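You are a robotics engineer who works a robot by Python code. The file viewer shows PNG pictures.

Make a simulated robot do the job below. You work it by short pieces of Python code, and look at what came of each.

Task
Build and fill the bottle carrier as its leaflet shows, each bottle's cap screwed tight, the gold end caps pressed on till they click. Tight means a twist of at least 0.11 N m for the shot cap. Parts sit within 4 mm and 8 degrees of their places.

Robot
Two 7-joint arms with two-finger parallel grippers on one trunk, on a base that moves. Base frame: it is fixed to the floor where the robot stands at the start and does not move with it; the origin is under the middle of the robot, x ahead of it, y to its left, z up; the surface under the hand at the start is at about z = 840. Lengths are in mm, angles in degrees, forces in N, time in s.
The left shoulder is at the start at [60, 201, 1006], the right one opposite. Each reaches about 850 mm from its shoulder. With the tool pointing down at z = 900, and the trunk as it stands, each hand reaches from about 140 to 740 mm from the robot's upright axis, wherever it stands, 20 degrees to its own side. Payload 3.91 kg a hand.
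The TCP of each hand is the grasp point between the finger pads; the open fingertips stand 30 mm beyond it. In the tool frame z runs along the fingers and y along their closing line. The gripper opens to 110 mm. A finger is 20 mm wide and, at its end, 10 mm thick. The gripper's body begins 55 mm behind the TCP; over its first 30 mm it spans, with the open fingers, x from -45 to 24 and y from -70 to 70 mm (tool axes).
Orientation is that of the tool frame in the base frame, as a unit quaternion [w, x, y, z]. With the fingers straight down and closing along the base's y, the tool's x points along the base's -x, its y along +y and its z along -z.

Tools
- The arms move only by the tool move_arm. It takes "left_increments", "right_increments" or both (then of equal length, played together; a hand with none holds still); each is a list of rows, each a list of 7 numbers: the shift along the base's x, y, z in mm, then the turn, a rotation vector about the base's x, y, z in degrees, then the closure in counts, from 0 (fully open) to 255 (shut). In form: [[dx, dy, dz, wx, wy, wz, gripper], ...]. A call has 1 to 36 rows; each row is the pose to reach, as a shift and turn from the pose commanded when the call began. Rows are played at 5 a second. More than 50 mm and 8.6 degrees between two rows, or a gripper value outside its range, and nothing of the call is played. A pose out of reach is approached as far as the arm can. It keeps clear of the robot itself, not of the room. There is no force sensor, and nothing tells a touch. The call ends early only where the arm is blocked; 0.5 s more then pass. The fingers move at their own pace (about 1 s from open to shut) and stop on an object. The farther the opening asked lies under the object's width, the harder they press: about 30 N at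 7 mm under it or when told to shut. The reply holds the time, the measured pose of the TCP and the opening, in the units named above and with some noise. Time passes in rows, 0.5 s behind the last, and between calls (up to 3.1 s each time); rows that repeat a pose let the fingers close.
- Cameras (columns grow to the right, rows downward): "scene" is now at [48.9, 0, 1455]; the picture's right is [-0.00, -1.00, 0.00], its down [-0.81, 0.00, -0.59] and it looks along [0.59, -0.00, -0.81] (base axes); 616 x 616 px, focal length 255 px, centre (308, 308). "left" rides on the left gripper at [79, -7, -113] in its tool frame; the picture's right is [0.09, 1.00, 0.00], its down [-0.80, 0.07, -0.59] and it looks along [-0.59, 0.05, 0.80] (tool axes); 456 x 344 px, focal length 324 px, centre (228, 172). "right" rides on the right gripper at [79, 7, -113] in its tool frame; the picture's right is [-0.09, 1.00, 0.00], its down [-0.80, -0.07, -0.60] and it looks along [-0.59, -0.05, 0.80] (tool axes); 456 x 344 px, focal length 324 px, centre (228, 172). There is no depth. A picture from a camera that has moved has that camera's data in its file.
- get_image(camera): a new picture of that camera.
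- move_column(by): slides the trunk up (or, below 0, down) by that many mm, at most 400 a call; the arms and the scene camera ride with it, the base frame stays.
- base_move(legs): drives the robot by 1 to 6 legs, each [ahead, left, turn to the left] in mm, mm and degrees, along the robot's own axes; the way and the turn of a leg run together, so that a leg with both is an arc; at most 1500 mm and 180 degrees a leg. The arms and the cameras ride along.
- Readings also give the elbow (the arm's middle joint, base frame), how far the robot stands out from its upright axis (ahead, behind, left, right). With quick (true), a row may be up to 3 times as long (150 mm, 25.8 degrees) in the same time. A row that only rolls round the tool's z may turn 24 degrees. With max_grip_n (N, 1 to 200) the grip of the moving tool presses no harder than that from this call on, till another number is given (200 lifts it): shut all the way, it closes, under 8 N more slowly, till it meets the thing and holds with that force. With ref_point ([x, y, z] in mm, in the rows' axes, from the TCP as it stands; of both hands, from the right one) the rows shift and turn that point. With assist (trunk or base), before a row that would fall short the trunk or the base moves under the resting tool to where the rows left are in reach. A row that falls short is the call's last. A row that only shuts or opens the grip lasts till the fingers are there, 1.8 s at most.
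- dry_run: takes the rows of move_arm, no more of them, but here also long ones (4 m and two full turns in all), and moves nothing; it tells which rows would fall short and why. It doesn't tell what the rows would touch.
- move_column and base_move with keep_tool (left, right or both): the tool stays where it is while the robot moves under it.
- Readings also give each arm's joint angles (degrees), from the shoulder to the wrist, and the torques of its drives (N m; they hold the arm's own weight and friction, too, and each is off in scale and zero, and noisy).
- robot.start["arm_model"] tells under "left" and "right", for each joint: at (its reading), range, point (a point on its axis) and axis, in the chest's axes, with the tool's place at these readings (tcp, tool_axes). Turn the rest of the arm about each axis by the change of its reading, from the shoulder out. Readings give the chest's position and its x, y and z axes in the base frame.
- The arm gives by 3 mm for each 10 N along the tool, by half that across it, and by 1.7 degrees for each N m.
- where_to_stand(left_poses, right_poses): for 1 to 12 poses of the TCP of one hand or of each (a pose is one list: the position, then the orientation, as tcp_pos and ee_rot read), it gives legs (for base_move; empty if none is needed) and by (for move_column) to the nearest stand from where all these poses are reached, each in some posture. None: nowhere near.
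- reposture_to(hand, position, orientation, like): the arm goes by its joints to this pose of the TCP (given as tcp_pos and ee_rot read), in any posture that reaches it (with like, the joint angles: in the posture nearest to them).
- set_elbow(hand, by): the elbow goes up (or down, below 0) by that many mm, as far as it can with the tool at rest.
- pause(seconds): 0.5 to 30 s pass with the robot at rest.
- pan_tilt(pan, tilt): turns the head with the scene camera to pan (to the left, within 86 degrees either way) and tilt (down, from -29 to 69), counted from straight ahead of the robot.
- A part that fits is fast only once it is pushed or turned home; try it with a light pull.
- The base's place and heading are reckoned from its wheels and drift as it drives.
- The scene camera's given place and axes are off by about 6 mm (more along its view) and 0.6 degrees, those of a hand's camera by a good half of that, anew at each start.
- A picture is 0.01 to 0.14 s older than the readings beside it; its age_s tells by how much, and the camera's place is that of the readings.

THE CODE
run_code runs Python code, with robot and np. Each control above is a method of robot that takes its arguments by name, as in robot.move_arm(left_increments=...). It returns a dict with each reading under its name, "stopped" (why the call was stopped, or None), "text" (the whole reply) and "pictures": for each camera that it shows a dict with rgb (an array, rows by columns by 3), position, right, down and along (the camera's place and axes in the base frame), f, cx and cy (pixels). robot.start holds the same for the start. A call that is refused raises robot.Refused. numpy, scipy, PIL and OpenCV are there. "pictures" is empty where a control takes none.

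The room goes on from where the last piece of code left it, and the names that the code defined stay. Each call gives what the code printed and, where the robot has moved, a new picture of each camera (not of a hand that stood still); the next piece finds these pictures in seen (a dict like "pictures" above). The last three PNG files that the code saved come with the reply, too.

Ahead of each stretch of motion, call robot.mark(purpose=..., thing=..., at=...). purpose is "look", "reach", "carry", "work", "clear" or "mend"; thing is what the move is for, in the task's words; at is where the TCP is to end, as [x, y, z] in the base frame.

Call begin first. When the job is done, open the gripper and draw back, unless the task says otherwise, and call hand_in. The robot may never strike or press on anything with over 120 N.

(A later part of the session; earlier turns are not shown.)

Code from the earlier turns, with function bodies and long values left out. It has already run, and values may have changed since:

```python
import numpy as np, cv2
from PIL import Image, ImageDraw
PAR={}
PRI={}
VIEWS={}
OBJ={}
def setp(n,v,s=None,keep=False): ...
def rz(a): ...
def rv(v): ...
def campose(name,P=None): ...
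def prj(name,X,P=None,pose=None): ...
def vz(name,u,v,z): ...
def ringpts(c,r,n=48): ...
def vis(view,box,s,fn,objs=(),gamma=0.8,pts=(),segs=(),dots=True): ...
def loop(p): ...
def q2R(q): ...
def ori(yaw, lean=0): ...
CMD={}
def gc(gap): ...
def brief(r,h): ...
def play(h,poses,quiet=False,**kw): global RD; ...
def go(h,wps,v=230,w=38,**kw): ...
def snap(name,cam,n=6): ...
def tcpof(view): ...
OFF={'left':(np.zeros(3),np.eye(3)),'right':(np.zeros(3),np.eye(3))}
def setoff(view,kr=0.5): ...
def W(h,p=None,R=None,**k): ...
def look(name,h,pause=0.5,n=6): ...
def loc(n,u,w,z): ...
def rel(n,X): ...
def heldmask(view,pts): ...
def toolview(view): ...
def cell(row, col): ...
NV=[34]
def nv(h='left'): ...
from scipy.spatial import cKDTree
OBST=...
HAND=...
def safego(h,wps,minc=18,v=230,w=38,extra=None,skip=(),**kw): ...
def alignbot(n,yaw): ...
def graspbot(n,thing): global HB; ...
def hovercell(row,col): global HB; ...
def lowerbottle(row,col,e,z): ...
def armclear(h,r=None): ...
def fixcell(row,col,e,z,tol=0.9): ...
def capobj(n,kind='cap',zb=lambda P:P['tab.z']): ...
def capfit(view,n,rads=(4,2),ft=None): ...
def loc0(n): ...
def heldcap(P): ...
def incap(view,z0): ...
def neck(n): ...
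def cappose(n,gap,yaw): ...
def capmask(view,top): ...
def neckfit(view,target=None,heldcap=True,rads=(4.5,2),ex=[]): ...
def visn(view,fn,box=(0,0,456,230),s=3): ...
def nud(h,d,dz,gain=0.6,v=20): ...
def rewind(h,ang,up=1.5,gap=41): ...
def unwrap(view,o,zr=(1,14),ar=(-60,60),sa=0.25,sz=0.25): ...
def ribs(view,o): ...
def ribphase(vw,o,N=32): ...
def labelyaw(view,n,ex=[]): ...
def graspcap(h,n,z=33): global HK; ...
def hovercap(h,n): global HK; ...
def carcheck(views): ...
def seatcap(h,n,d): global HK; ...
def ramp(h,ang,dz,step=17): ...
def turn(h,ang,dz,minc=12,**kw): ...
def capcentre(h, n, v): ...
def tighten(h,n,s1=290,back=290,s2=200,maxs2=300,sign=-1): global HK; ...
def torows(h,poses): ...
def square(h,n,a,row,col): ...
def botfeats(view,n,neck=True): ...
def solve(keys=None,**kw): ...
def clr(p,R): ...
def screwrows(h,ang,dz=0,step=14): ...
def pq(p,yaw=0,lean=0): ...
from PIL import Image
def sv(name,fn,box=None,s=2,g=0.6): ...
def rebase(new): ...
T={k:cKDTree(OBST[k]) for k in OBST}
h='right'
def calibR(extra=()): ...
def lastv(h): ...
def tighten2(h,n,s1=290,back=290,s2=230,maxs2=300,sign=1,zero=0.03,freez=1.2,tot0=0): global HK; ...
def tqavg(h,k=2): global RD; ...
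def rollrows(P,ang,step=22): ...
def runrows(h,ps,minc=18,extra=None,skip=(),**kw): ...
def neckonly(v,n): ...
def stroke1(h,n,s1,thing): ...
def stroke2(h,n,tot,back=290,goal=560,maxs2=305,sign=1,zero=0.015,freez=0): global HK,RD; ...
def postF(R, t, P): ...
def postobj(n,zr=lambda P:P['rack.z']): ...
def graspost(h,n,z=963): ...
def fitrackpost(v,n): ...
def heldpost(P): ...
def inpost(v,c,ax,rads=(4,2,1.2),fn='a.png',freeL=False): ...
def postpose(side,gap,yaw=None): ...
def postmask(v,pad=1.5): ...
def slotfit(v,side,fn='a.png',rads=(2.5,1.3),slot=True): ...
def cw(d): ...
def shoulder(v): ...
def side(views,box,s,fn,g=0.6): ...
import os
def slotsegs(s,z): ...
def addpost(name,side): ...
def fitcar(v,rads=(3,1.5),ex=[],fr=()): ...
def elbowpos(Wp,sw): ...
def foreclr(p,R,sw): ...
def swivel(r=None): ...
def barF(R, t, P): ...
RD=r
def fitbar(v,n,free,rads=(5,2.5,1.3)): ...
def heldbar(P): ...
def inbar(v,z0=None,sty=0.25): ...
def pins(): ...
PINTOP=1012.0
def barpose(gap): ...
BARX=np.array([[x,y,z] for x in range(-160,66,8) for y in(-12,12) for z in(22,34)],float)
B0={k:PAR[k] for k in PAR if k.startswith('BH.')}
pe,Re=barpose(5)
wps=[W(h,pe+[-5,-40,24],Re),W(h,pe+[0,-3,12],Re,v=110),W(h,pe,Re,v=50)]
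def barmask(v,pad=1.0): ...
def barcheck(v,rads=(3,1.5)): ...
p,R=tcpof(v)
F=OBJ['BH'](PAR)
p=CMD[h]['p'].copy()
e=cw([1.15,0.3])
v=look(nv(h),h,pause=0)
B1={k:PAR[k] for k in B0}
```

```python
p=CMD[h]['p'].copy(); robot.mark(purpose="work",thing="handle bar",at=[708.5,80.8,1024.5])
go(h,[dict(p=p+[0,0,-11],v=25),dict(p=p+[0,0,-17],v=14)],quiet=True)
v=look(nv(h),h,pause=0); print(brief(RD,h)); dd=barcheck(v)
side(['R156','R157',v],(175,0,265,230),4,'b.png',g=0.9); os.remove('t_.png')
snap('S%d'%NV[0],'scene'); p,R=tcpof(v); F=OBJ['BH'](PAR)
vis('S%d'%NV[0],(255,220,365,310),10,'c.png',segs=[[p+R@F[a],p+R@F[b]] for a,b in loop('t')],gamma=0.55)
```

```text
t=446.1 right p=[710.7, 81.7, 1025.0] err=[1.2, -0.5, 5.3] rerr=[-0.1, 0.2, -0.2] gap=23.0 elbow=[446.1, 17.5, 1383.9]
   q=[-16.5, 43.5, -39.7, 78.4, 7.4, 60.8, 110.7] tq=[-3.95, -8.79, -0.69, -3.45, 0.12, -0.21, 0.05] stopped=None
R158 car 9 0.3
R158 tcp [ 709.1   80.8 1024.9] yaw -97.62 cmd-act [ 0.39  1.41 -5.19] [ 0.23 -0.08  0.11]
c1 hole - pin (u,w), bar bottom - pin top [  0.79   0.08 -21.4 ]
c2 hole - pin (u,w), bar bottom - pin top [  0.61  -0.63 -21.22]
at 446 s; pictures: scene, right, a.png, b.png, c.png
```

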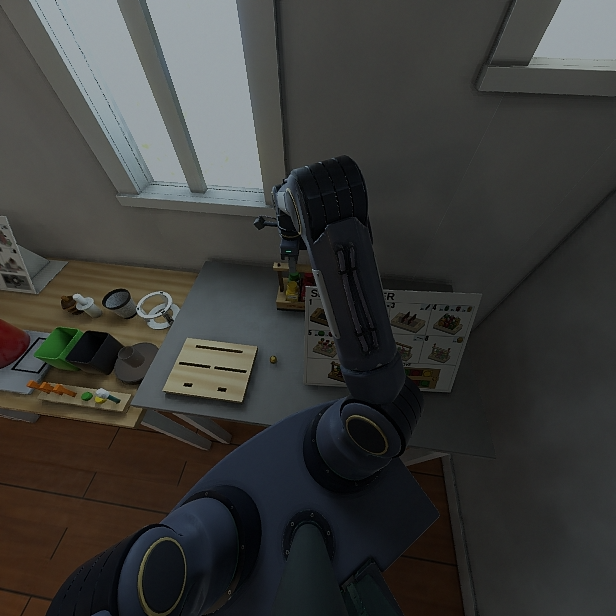

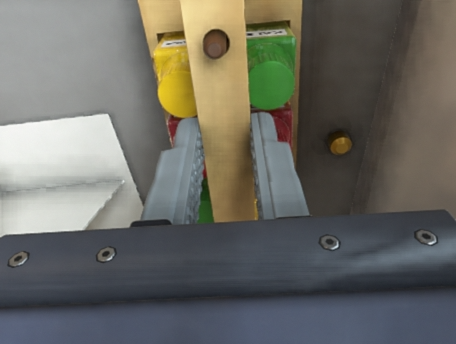

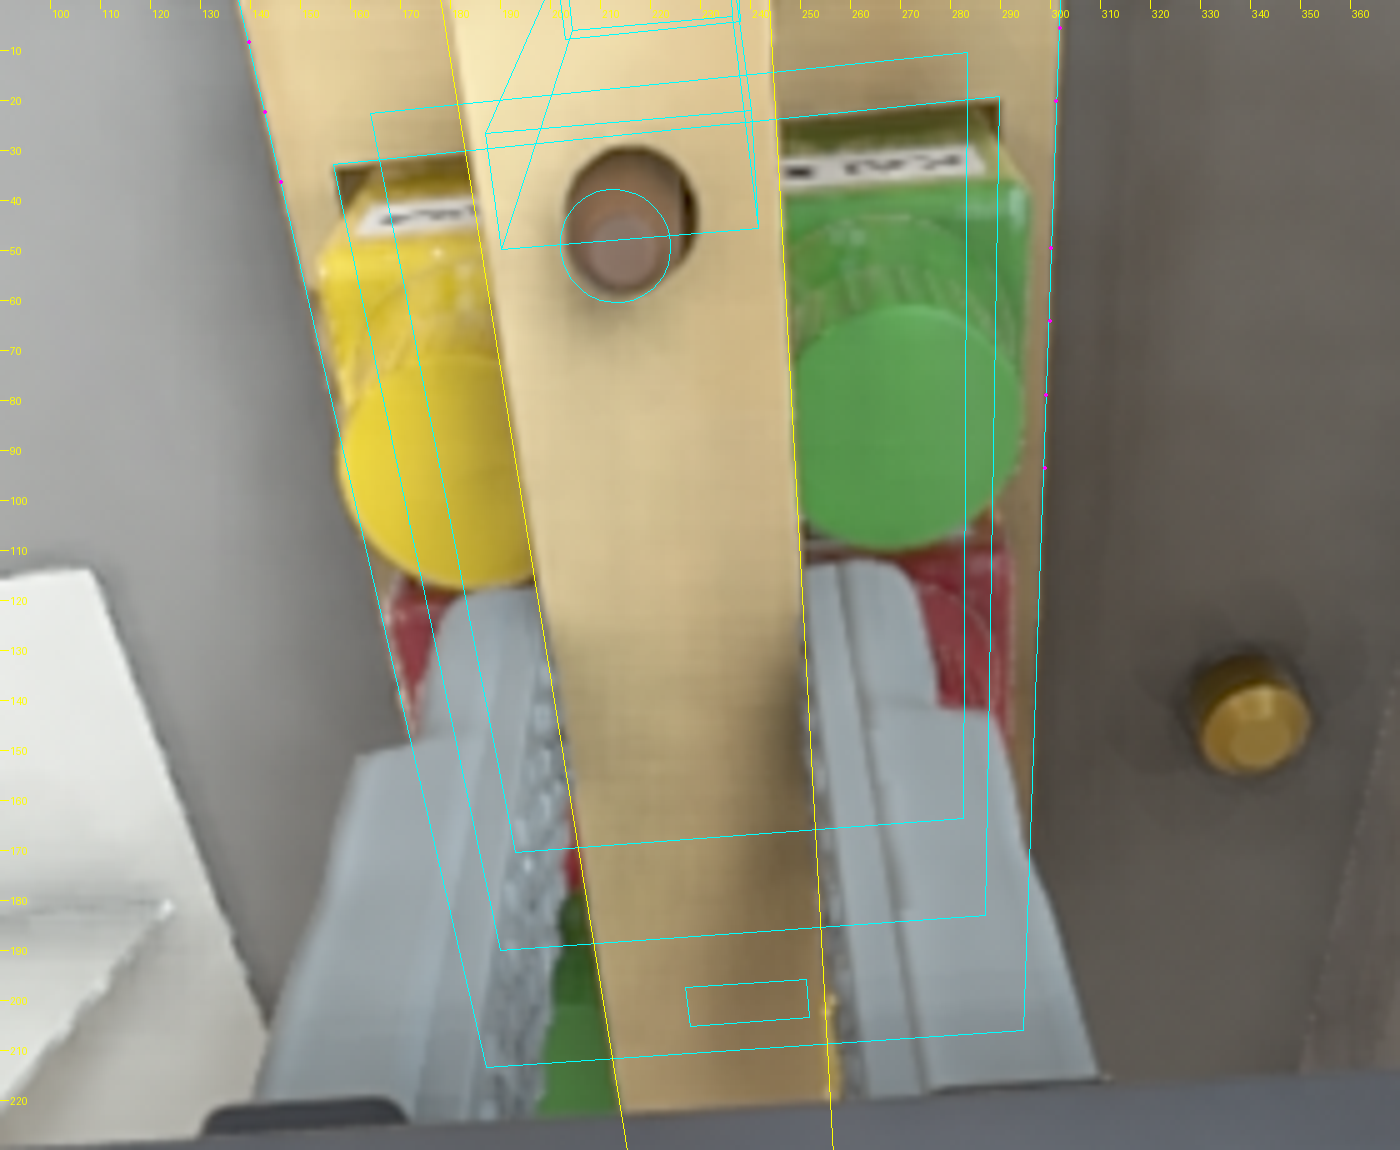

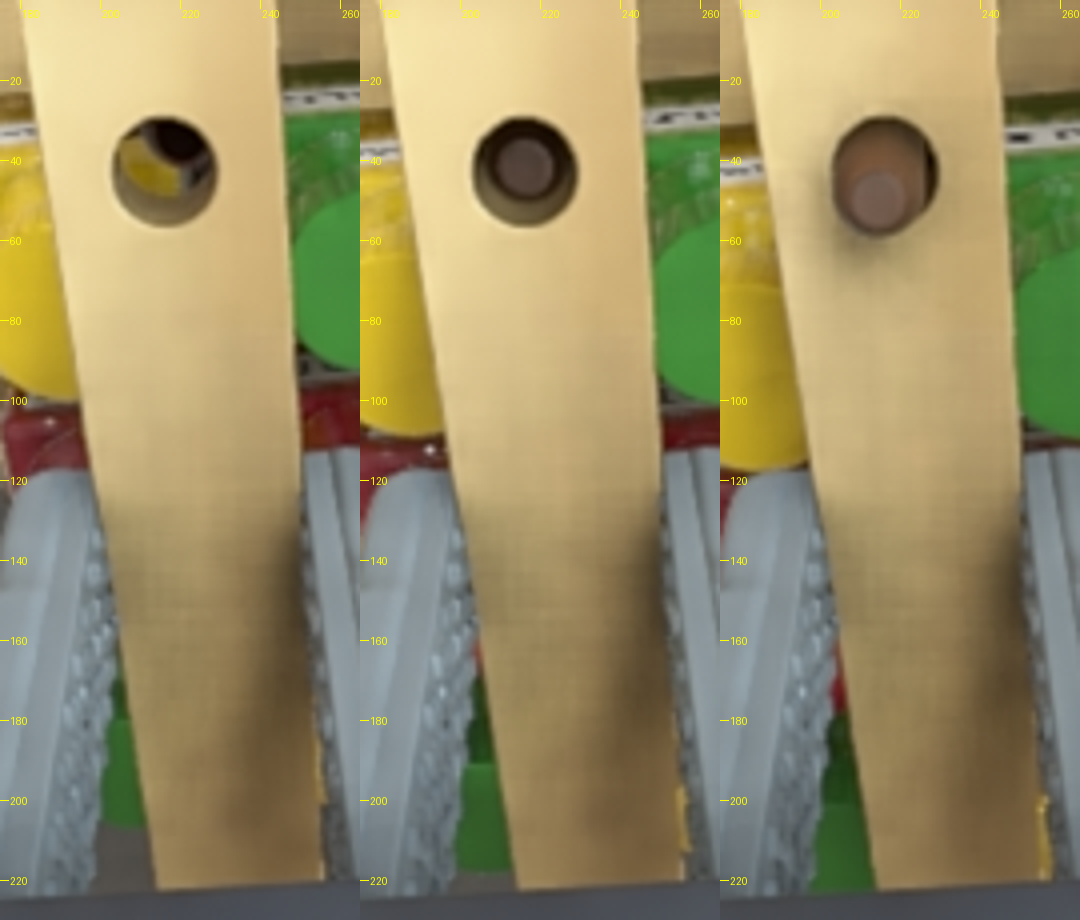

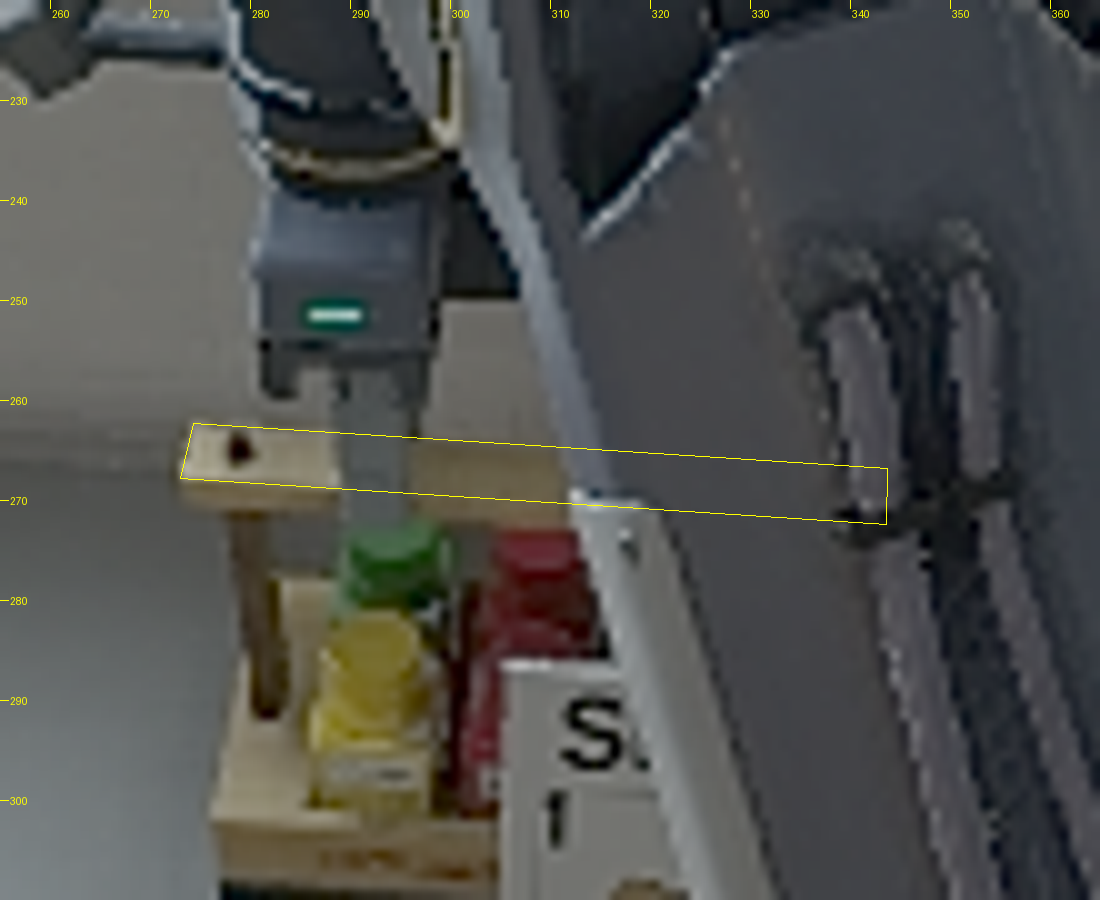

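```python
snap('S159','scene'); NV[0]=159
# gold2 from several views
for vv,uv in(('R151',(105.3,150.3)),('R156',(335.3,134.5)),('R157',(337.7,141.3)),('R158',(340.5,146.5)),('R111',(434,74.5))):
    print(vv,rel('car',vz(vv,*uv,857.1)))
def toolsegs(view,hh,boxes):
    rd=VIEWS[view].get('rd'); p=np.array(rd[hh+'_tcp_pos']); R=q2R(rd[hh+'_ee_rot']); segs=[]
    return p,R
def boxsegs(p,R,x,y,z):
    C=[np.array([a,b,c]) for a in x for b in y for c in z]; return [[p+R@C[i],p+R@C[j]] for i in range(8) for j in range(i+1,8) if bin(i^j).count('1')==1]
p,R=toolsegs('S102','right',None)
vis('S102',(195,130,315,280),8,'a.png',segs=boxsegs(p,R,(-45,24),(-70,70),(-85,-55)),gamma=0.5,dots=False)
vis('R120',(60,60,180,230),7,'b.png',gamma=0.6,dots=False)
vis('R151',(0,120,456,230),3,'c.png',gamma=0.8,dots=False)
print(rel('car',OBST['wall'][[0,50,100,139]]) if False else [rel('car',OBST['wall'][i]).round(1) for i in(0,60,80,100)])
```

```text
R151 [107.49 -54.57 857.1 ]
R156 [105.28 -55.89 857.1 ]
R157 [105.21 -55.48 857.1 ]
R158 [105.59 -55.01 857.1 ]
R111 [104.99 -52.16 857.1 ]
[array([ 143.2, -626.6,  840. ]), array([ 166.1, -148.9,  840. ]), array([173.8,  10.3, 840. ]), array([181.4, 169.5, 840. ])]
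at 446 s; pictures: a.png, b.png, c.png
```

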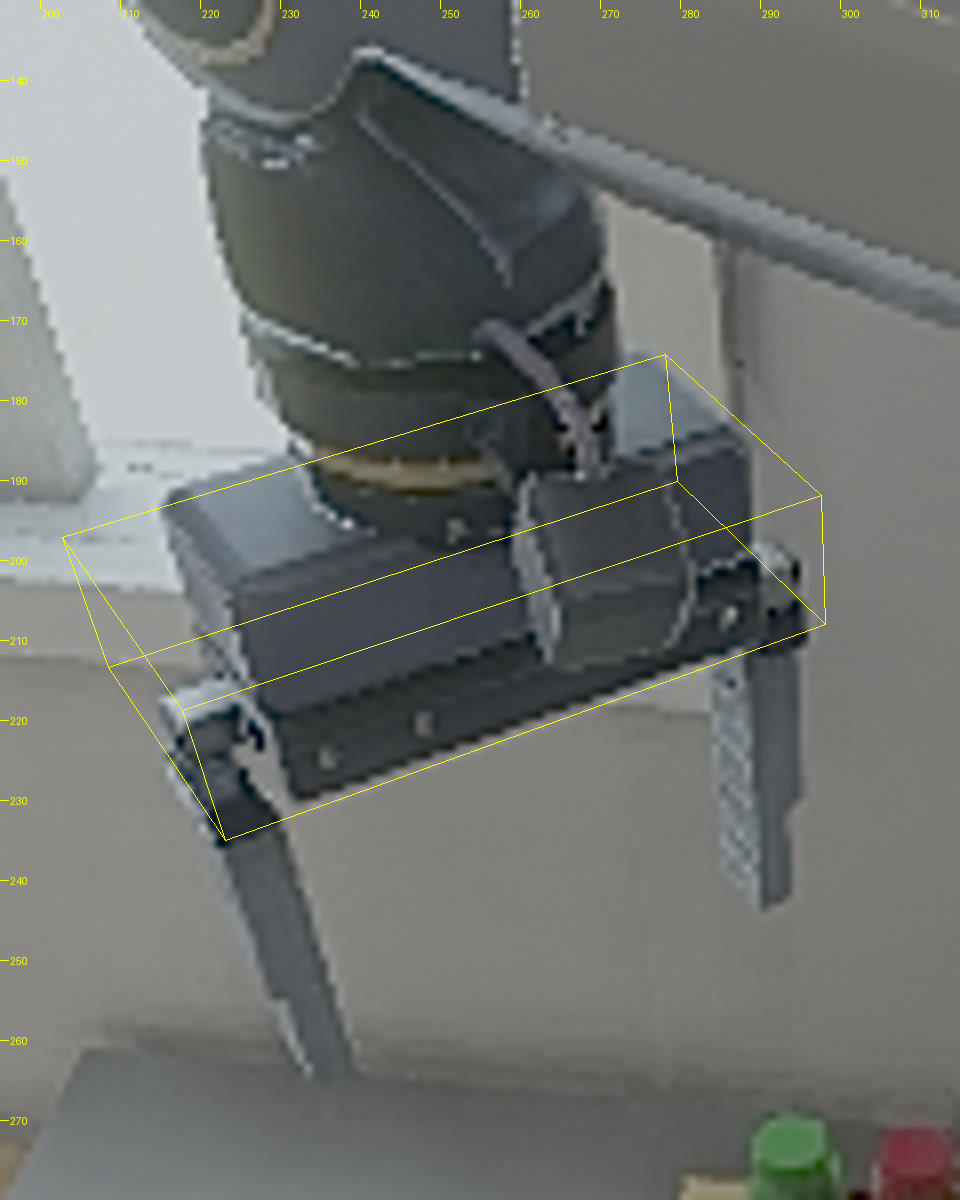

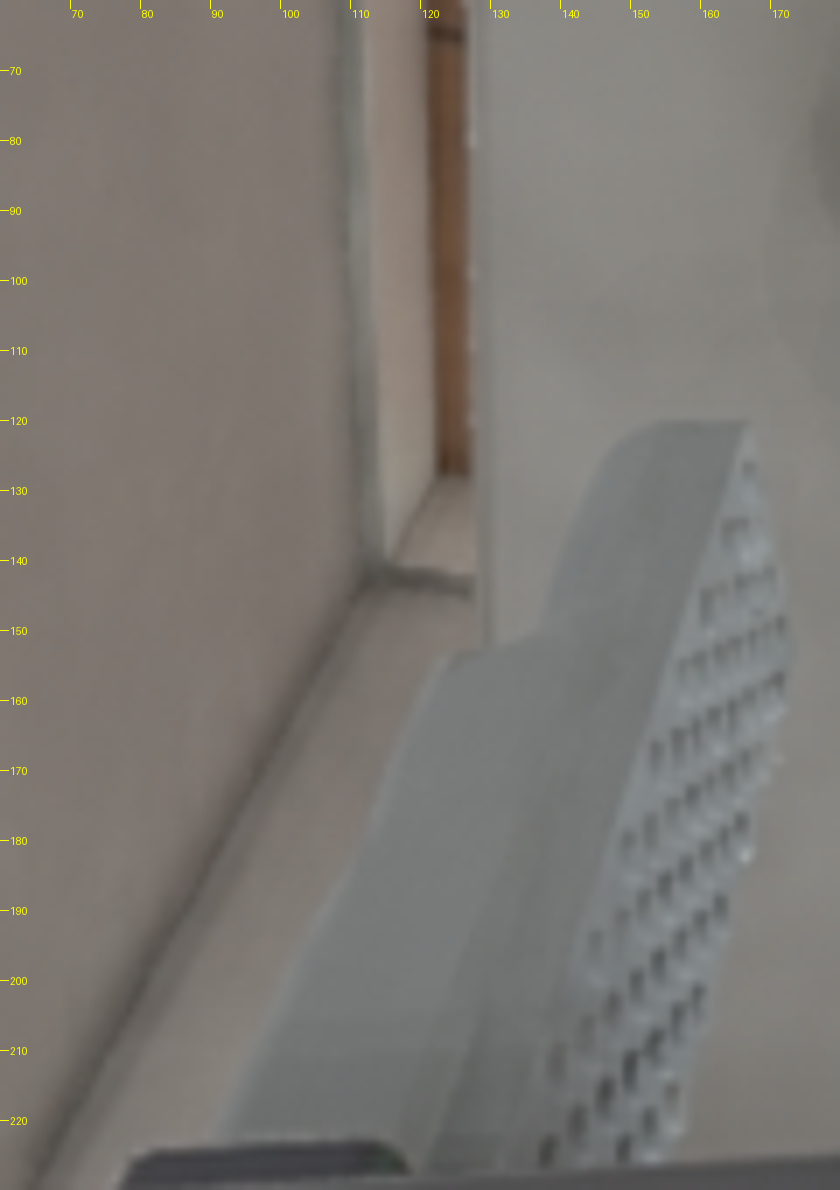

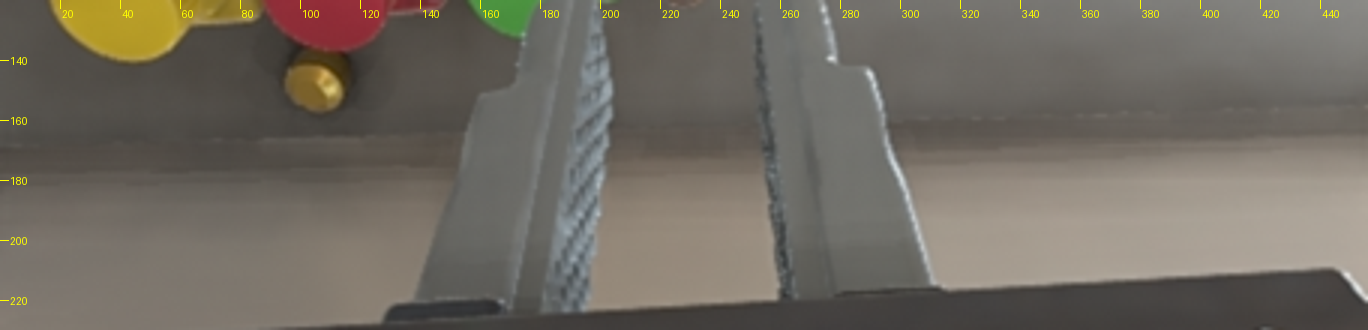

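```python
for vv,uvs in(('R151',[(5,168),(130,164.5),(310,160),(440,155.5)]),('R156',[(368,110),(352,180),(344,207)])):
    print(vv,[rel('car',vz(vv,*uv,839.1)).round(1) for uv in uvs])
print('floor corner',vz('R120',122.5,127.7,0),rel('car',vz('R120',122.5,127.7,0)))
# vertical wall corner from several pictures: each gives a line in plan
def planray(vv,uv):
    t=campose(vv)[1]; X=vz(vv,*uv,t[2]-500); d=(X-t)[:2]; return t[:2],d/np.linalg.norm(d)
obs=[('R120',(100.5,162)),('R120',(70,220)),('R101',(176,145)),('R101',(160,210)),('S102',(600,205)),('S102',(525,281)),('S1',(470,318)),('S1',(535,243)),('S101',(600,268)),('S101',(525,326))]
A=[];b=[]
for vv,uv in obs:
    t,d_=planray(vv,uv); n_=np.array([-d_[1],d_[0]]); A.append(n_); b.append(n_@t)
A=np.array(A);b=np.array(b); X=np.linalg.lstsq(A,b,rcond=None)[0]; print('wall corner',X,rel('car',np.r_[X,0]),(A@X-b).round(1))
from scipy.ndimage import map_coordinates,gaussian_filter
def wallimg(vv,u0,ws,zs):
    Wg,Zg=np.meshgrid(ws,zs); U=u0+Wg*np.tan(np.radians(2.9)); P3=np.stack([U,Wg,Zg],-1).reshape(-1,3)
    X=P3@rz(PAR['car.a']).T+[PAR['car.x'],PAR['car.y'],0]; uv=prj(vv,X); im=np.asarray(VIEWS[vv]['img'],float).mean(2)
    return map_coordinates(im,[uv[:,1]-0.5,uv[:,0]-0.5],order=1,cval=0).reshape(Wg.shape)
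ws=np.arange(-250,300,1.); zs=np.arange(1000,835,-1.)
ims=[wallimg(vv,172,ws,zs) for vv in('R151','R144','R133','R148','R156','R158','L100','R119')]
ims=[np.clip((i-gaussian_filter(i,10))*25+128,0,255) for i in ims]
Image.fromarray(np.vstack([np.hstack(ims[i:i+2]) for i in(0,2,4,6)]).astype('uint8')).save('a.png')
```

```text
R151 [array([ 133.1, -195.4,  839.1]), array([140.9, -39.6, 839.1]), array([152.6, 180.5, 839.1]), array([159.1, 336.1, 839.1])]
R156 [array([143.2, -39.2, 839.1]), array([ 138.5, -134.9,  839.1]), array([ 133.9, -180.3,  839.1])]
floor corner [ 722.23 -742.89    0.  ] [ 113.72 -767.69    0.  ]
wall corner [ 719.23 -749.53] [ 111.55 -774.64    0.  ] [ 1.2 -2.6  1.2 -0.1 -7.2 -1.4  7.6 -1.9  0.5  2.6]
at 446 s; pictures: a.png
```

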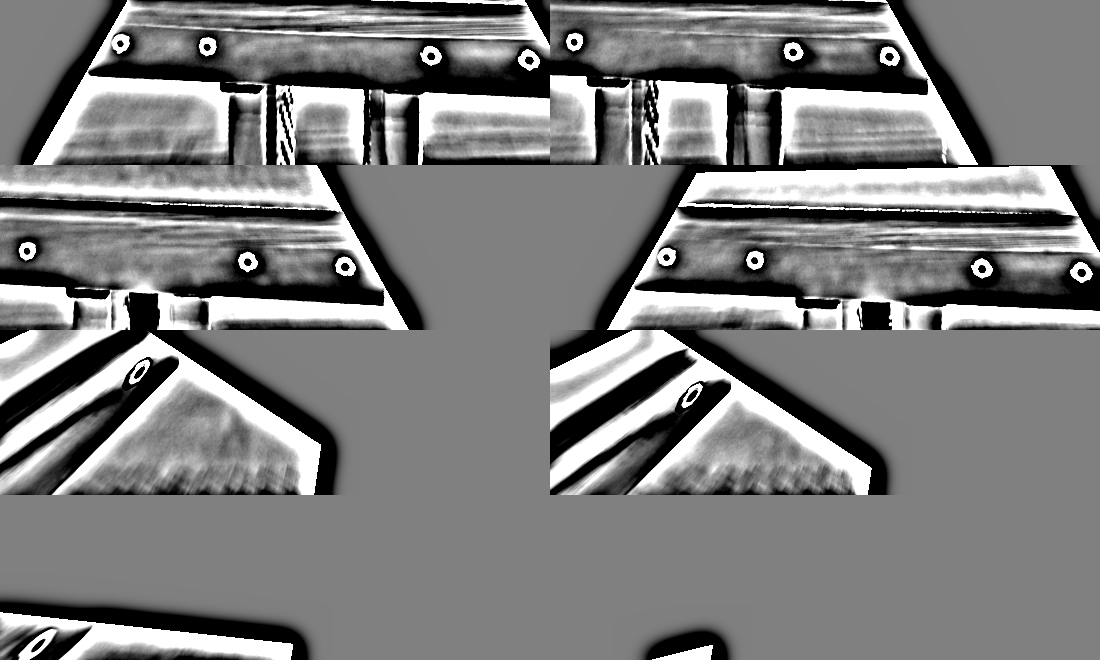

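```python
for H in range(60,140,10): print(H,vz('R120',114.7,140.3,H).round(0),vz('R120',111.3,143,H).round(0))
def hp(vv,box,s=3,k=30,sg=5):
    im=np.asarray(VIEWS[vv]['img'],float).mean(2); o=np.clip((gaussian_filter(im,0.6)-gaussian_filter(im,sg))*k+128,0,255).astype('uint8')
    I=Image.fromarray(o).crop(box); I=I.resize((I.width*s,I.height*s),Image.BICUBIC).convert('RGB'); d_=ImageDraw.Draw(I)
    for x in range(box[0]//20*20+20,box[2],20): d_.text(((x-box[0])*s,0),str(x),fill=(255,255,0)); d_.line([((x-box[0])*s,0),((x-box[0])*s,12)],fill=(255,255,0))
    for y in range(box[1]//20*20+20,box[3],20): d_.text((0,(y-box[1])*s),str(y),fill=(255,255,0)); d_.line([(0,(y-box[1])*s),(12,(y-box[1])*s)],fill=(255,255,0))
    d_.text((30,20),vv,fill=(255,0,0)); return np.asarray(I)
Image.fromarray(np.vstack([hp(vv,(0,130,456,230)) for vv in('R102','R2','R151','R144')])).save('a.png')
Image.fromarray(np.vstack([hp(vv,(220,170,520,300),4) for vv in('S102','S101','S1')])).save('b.png')
```

```text
60 [ 739. -757.   60.] [ 750. -771.   60.]
70 [ 733. -753.   70.] [ 744. -767.   70.]
80 [ 727. -749.   80.] [ 738. -763.   80.]
90 [ 721. -745.   90.] [ 732. -759.   90.]
100 [ 715. -741.  100.] [ 726. -755.  100.]
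110 [ 709. -737.  110.] [ 720. -751.  110.]
120 [ 703. -733.  120.] [ 714. -746.  120.]
130 [ 697. -729.  130.] [ 708. -742.  130.]
at 446 s; pictures: a.png, b.png
```

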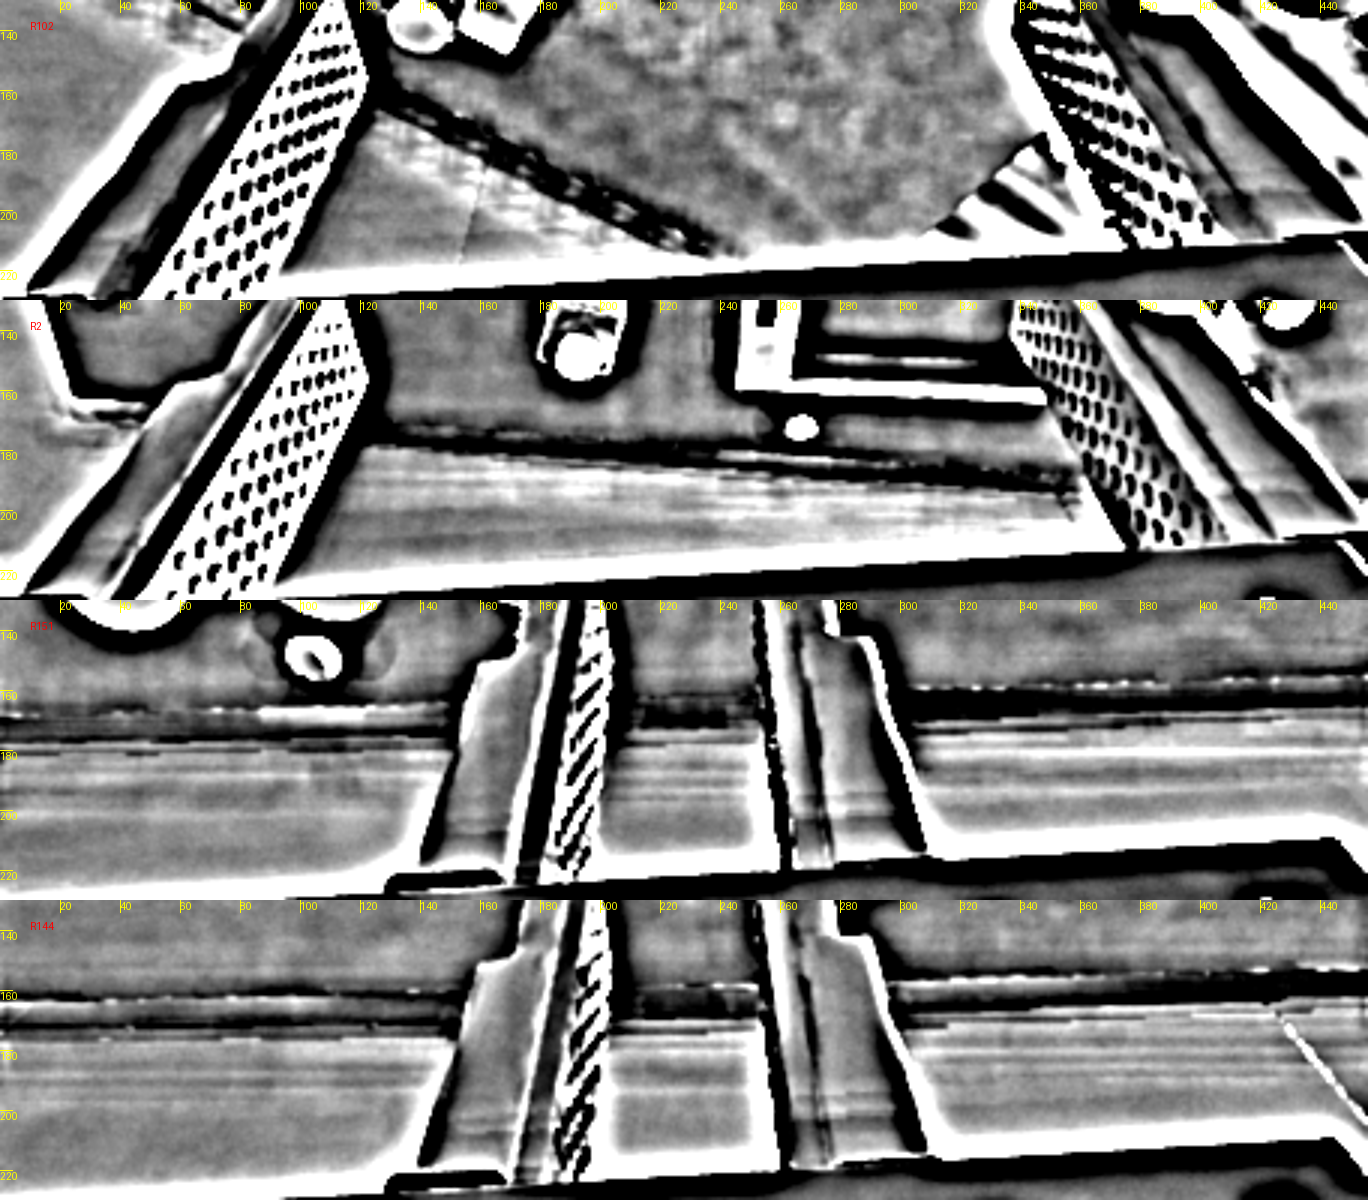

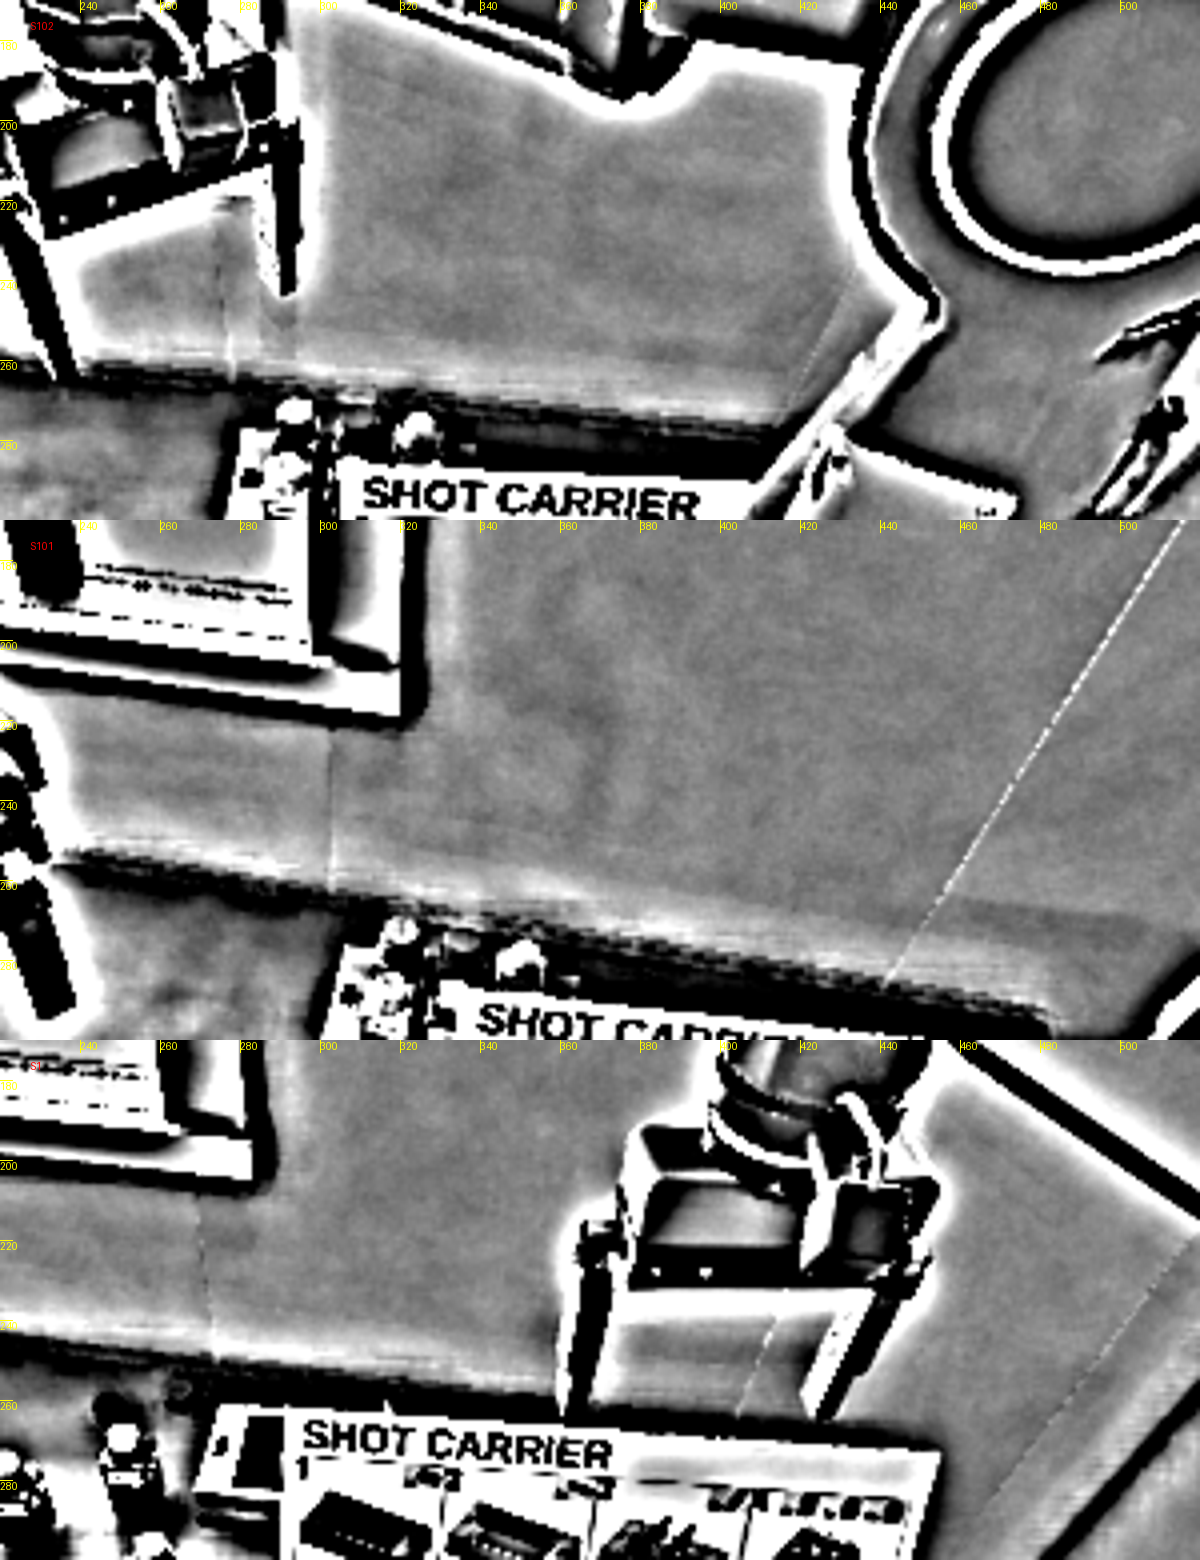

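```python
def plantri(obs):
    A=[];b=[]
    for vv,uv in obs:
        t,d_=planray(vv,uv); n_=np.array([-d_[1],d_[0]]); wgt=1 if vv[0]!='S' else 0.5; A.append(n_*wgt); b.append(n_@t*wgt)
    A=np.array(A);b=np.array(b); X=np.linalg.lstsq(A,b,rcond=None)[0]; print(X,rel('car',np.r_[X,0]),(A@X-b).round(1)); return X
Xs=plantri([('R102',(159.3,195)),('R102',(154.3,213)),('R144',(430,173.5)),('R144',(450,199)),('S102',(275.3,240)),('S101',(302.3,245)),('S1',(271,230))])
Xr=plantri([('S101',(500,192.5)),('S101',(456,262)),('S102',(428,247)),('S1',(410,248))])
Image.fromarray(np.vstack([hp(vv,b_,3) for vv,b_ in(('R144',(340,140,456,230)),('R133',(340,140,456,230)),('R139',(340,140,456,230)))])).save('a.png')
```

```text
[893.03 149.92] [175.14 139.23   0.  ] [ 0.1  0.4 -0.6  0.6  0.7 -1.  -0.7]
[ 802.92 -384.01] [ 150.35 -401.67    0.  ] [-0.4  0.7 -0.4  0.1]
at 446 s; pictures: a.png
```

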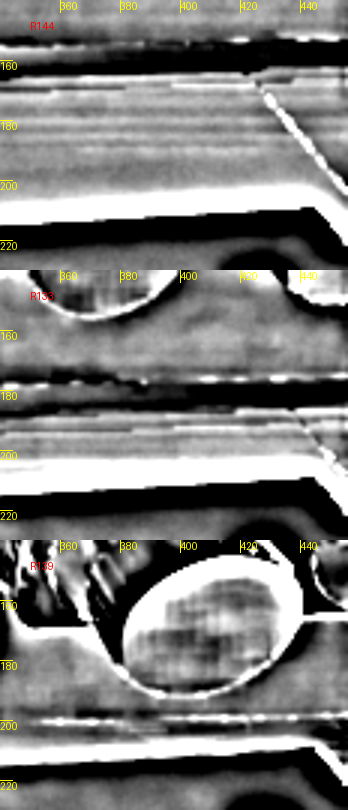

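```python
n_=toolview('R151')
print('plate corner',vz(n_,445,209.7,-55),vz(n_,456,222,-58),vz(n_,5,234.5,-55))
p,R=toolsegs('S102','right',None)
def handsegs(p,R,b=56):
    return boxsegs(p,R,(-22,22),(-b,b),(-112,-57))+boxsegs(p,R,(72,104),(-11,25),(-138,-104))
vis('S102',(195,130,315,280),7,'a.png',segs=handsegs(p,R),gamma=0.5,dots=False)
rd=VIEWS['S159']['rd']; p,R=tcpof('R158')
vis('S159',(240,180,330,290),9,'b.png',segs=handsegs(p,R),gamma=0.5,dots=False)
rd=VIEWS['S101']['rd']; p,R=toolsegs('S101','left',None)
vis('S101',(120,170,260,310),7,'c.png',segs=boxsegs(p,R,(-22,22),(-56,56),(-112,-57))+boxsegs(p,R,(72,104),(-25,11),(-138,-104)),gamma=0.5,dots=False)
```

```text
plate corner [ 22.93  54.02 -55.  ] [ 21.79  55.24 -58.  ] [ 23.22 -53.19 -55.  ]
at 446 s; pictures: a.png, b.png, c.png
```

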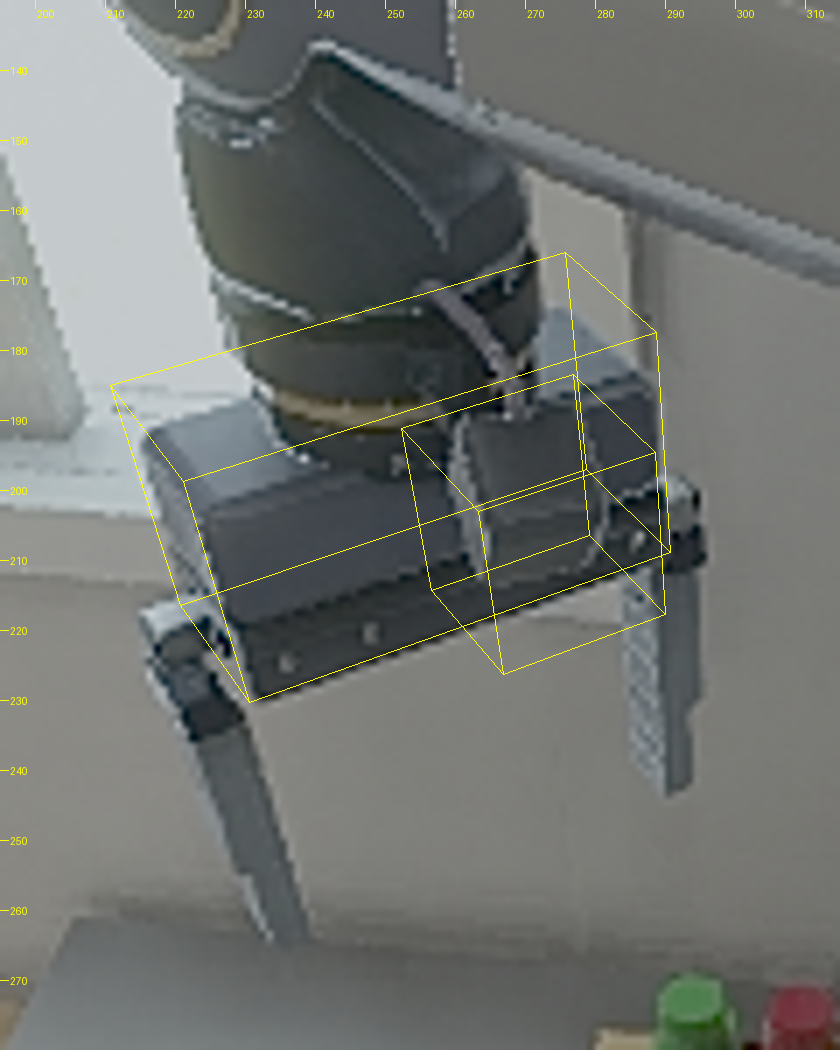

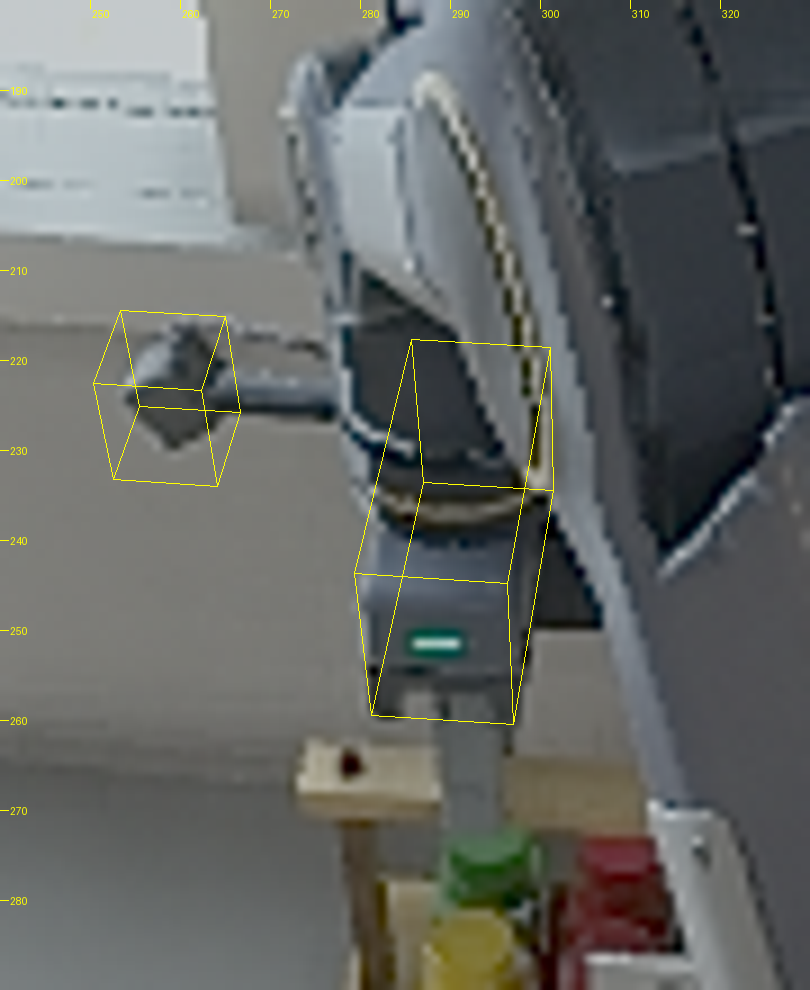

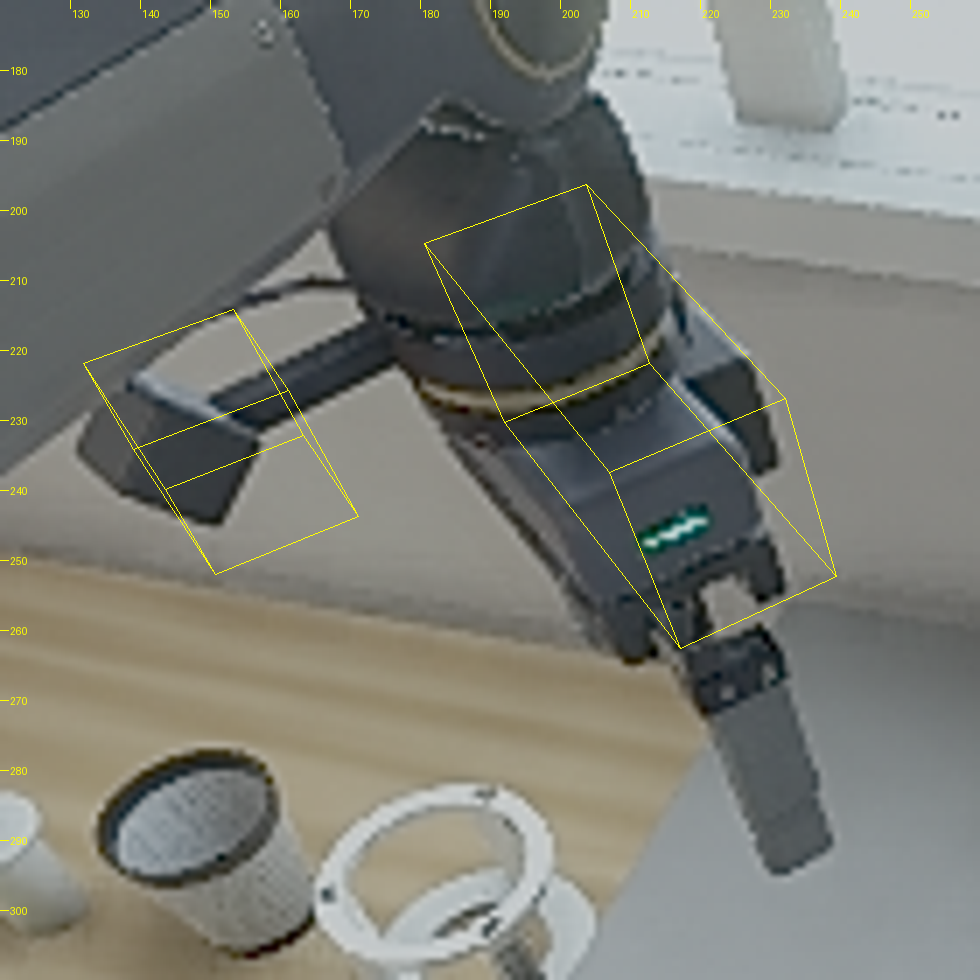

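```python
OBST['wall']=np.array([loc('car',175.1+(w_-139)*0.0475,w_,z) for w_ in range(-760,500,4) for z in range(840,1450,4)]); T['wall']=cKDTree(OBST['wall'])
def boxpts(x,y,z,st=4):
    G=np.stack(np.meshgrid(*[np.linspace(a,b,max(2,int((b-a)/st)+1)) for a,b in(x,y,z)],indexing='ij'),-1); m=np.ones(G.shape[:3],bool); m[1:-1,1:-1,1:-1]=False; return G[m]
HAND0=HAND.copy()
HAND=np.vstack([boxpts((-24,24),(-55,55),(-110,-55)),boxpts((-46,-24),(-30,30),(-105,-65)),boxpts((70,104),(-14,28),(-140,-104)),boxpts((24,70),(-6,18),(-130,-110)),
  [[r_*np.cos(a_),r_*np.sin(a_),z] for a_ in np.arange(0,6.28,0.15) for z,r_ in[(z,42) for z in range(-160,-108,6)]+[(z,50) for z in range(-255,-160,6)]]])
OBST['caps']=np.vstack([ringpts(np.r_[loc('car',*cell(r_,c_),0)[:2],z],15.3,40) for r_ in(1,-1) for c_ in(1,0,-1) for z in(931,938,945.5)]+[[loc('car',u,w_,z) for u in(-49,49) for w_ in range(-76,77,4) for z in range(885,922,4)]])
OBST['bar']=np.array([loc('car',u,w_,z) for u in(-12,0,12) for w_ in range(-110,111,4) for z in(990,1002)])
X=loc('car',105.3,-55.3,0); setp('g2.x',X[0],2); setp('g2.y',X[1],2)
p0=CMD[h]['p'].copy(); yg=-98.4
robot.mark(purpose="clear",thing="handle bar",at=(p0+[0,0,45]).tolist())
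play(h,[(p0+[0,0,4],CMD[h]['R'],255),(p0+[0,0,4],CMD[h]['R'],gc(36))],quiet=True)
OFF[h]=(np.array([0.7,1.3,-0.6]),rv(np.array([0.03,0,0.05])))
tg=loc('car',103.5,-55.3,873); robot.mark(purpose="reach",thing="gold end cap",at=tg.tolist())
wps=[dict(p=p0+[0,0,38],v=130),W(h,loc('car',30,-15,1058),ori(yg)),W(h,loc('car',88,-53,1015),ori(yg),g=gc(34)),W(h,loc('car',99,-55.3,960),ori(yg),v=150),W(h,loc('car',100,-55.3,925),ori(yg),v=90)]
r=safego(h,wps,w=41,minc=8); armclear(h)
v=look(nv(h),h); fitcar(v); setoff(v); vis(v,(0,0,456,230),3,'a.png',['car','g2'])
```

```text
clearance {'leaf': (113, 0), 'wall': (10, 9), 'sill': (26, 7), 'side': (658, 7), 'pR': (38, 8), 'pL': (80, 0), 'caps': (34, 9), 'bar': (32, 7)}
t=450.1 right p=[794.7, -33.6, 923.9] err=[-0.9, -0.8, -0.5] rerr=[-0.3, 0.1, 0.2] gap=33.8 elbow=[528.5, -19.6, 1298.9]
   q=[7.4, 56.0, -35.6, 62.7, 12.9, 57.9, 95.2] tq=[-5.81, -14.77, -1.25, -5.11, 0.04, -0.02, 0.05] stopped=None
arm axis to leaflet: upper 170.0 fore 162.0
nothing to fit
nothing to fit
numpy/_core/fromnumeric.py:3860: RuntimeWarning: Mean of empty slice.
  return _methods._mean(a, axis=axis, dtype=dtype,
numpy/_core/_methods.py:144: RuntimeWarning: invalid value encountered in scalar divide
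  ret = ret.dtype.type(ret / rcount)
R160 car 0 nan
R160 tcp [794.5 -33.  923.3] yaw -98.09 cmd-act [1.04 0.2  1.1 ] [ 0.19 -0.18 -0.26]
at 451 s; pictures: scene, right, a.png
```

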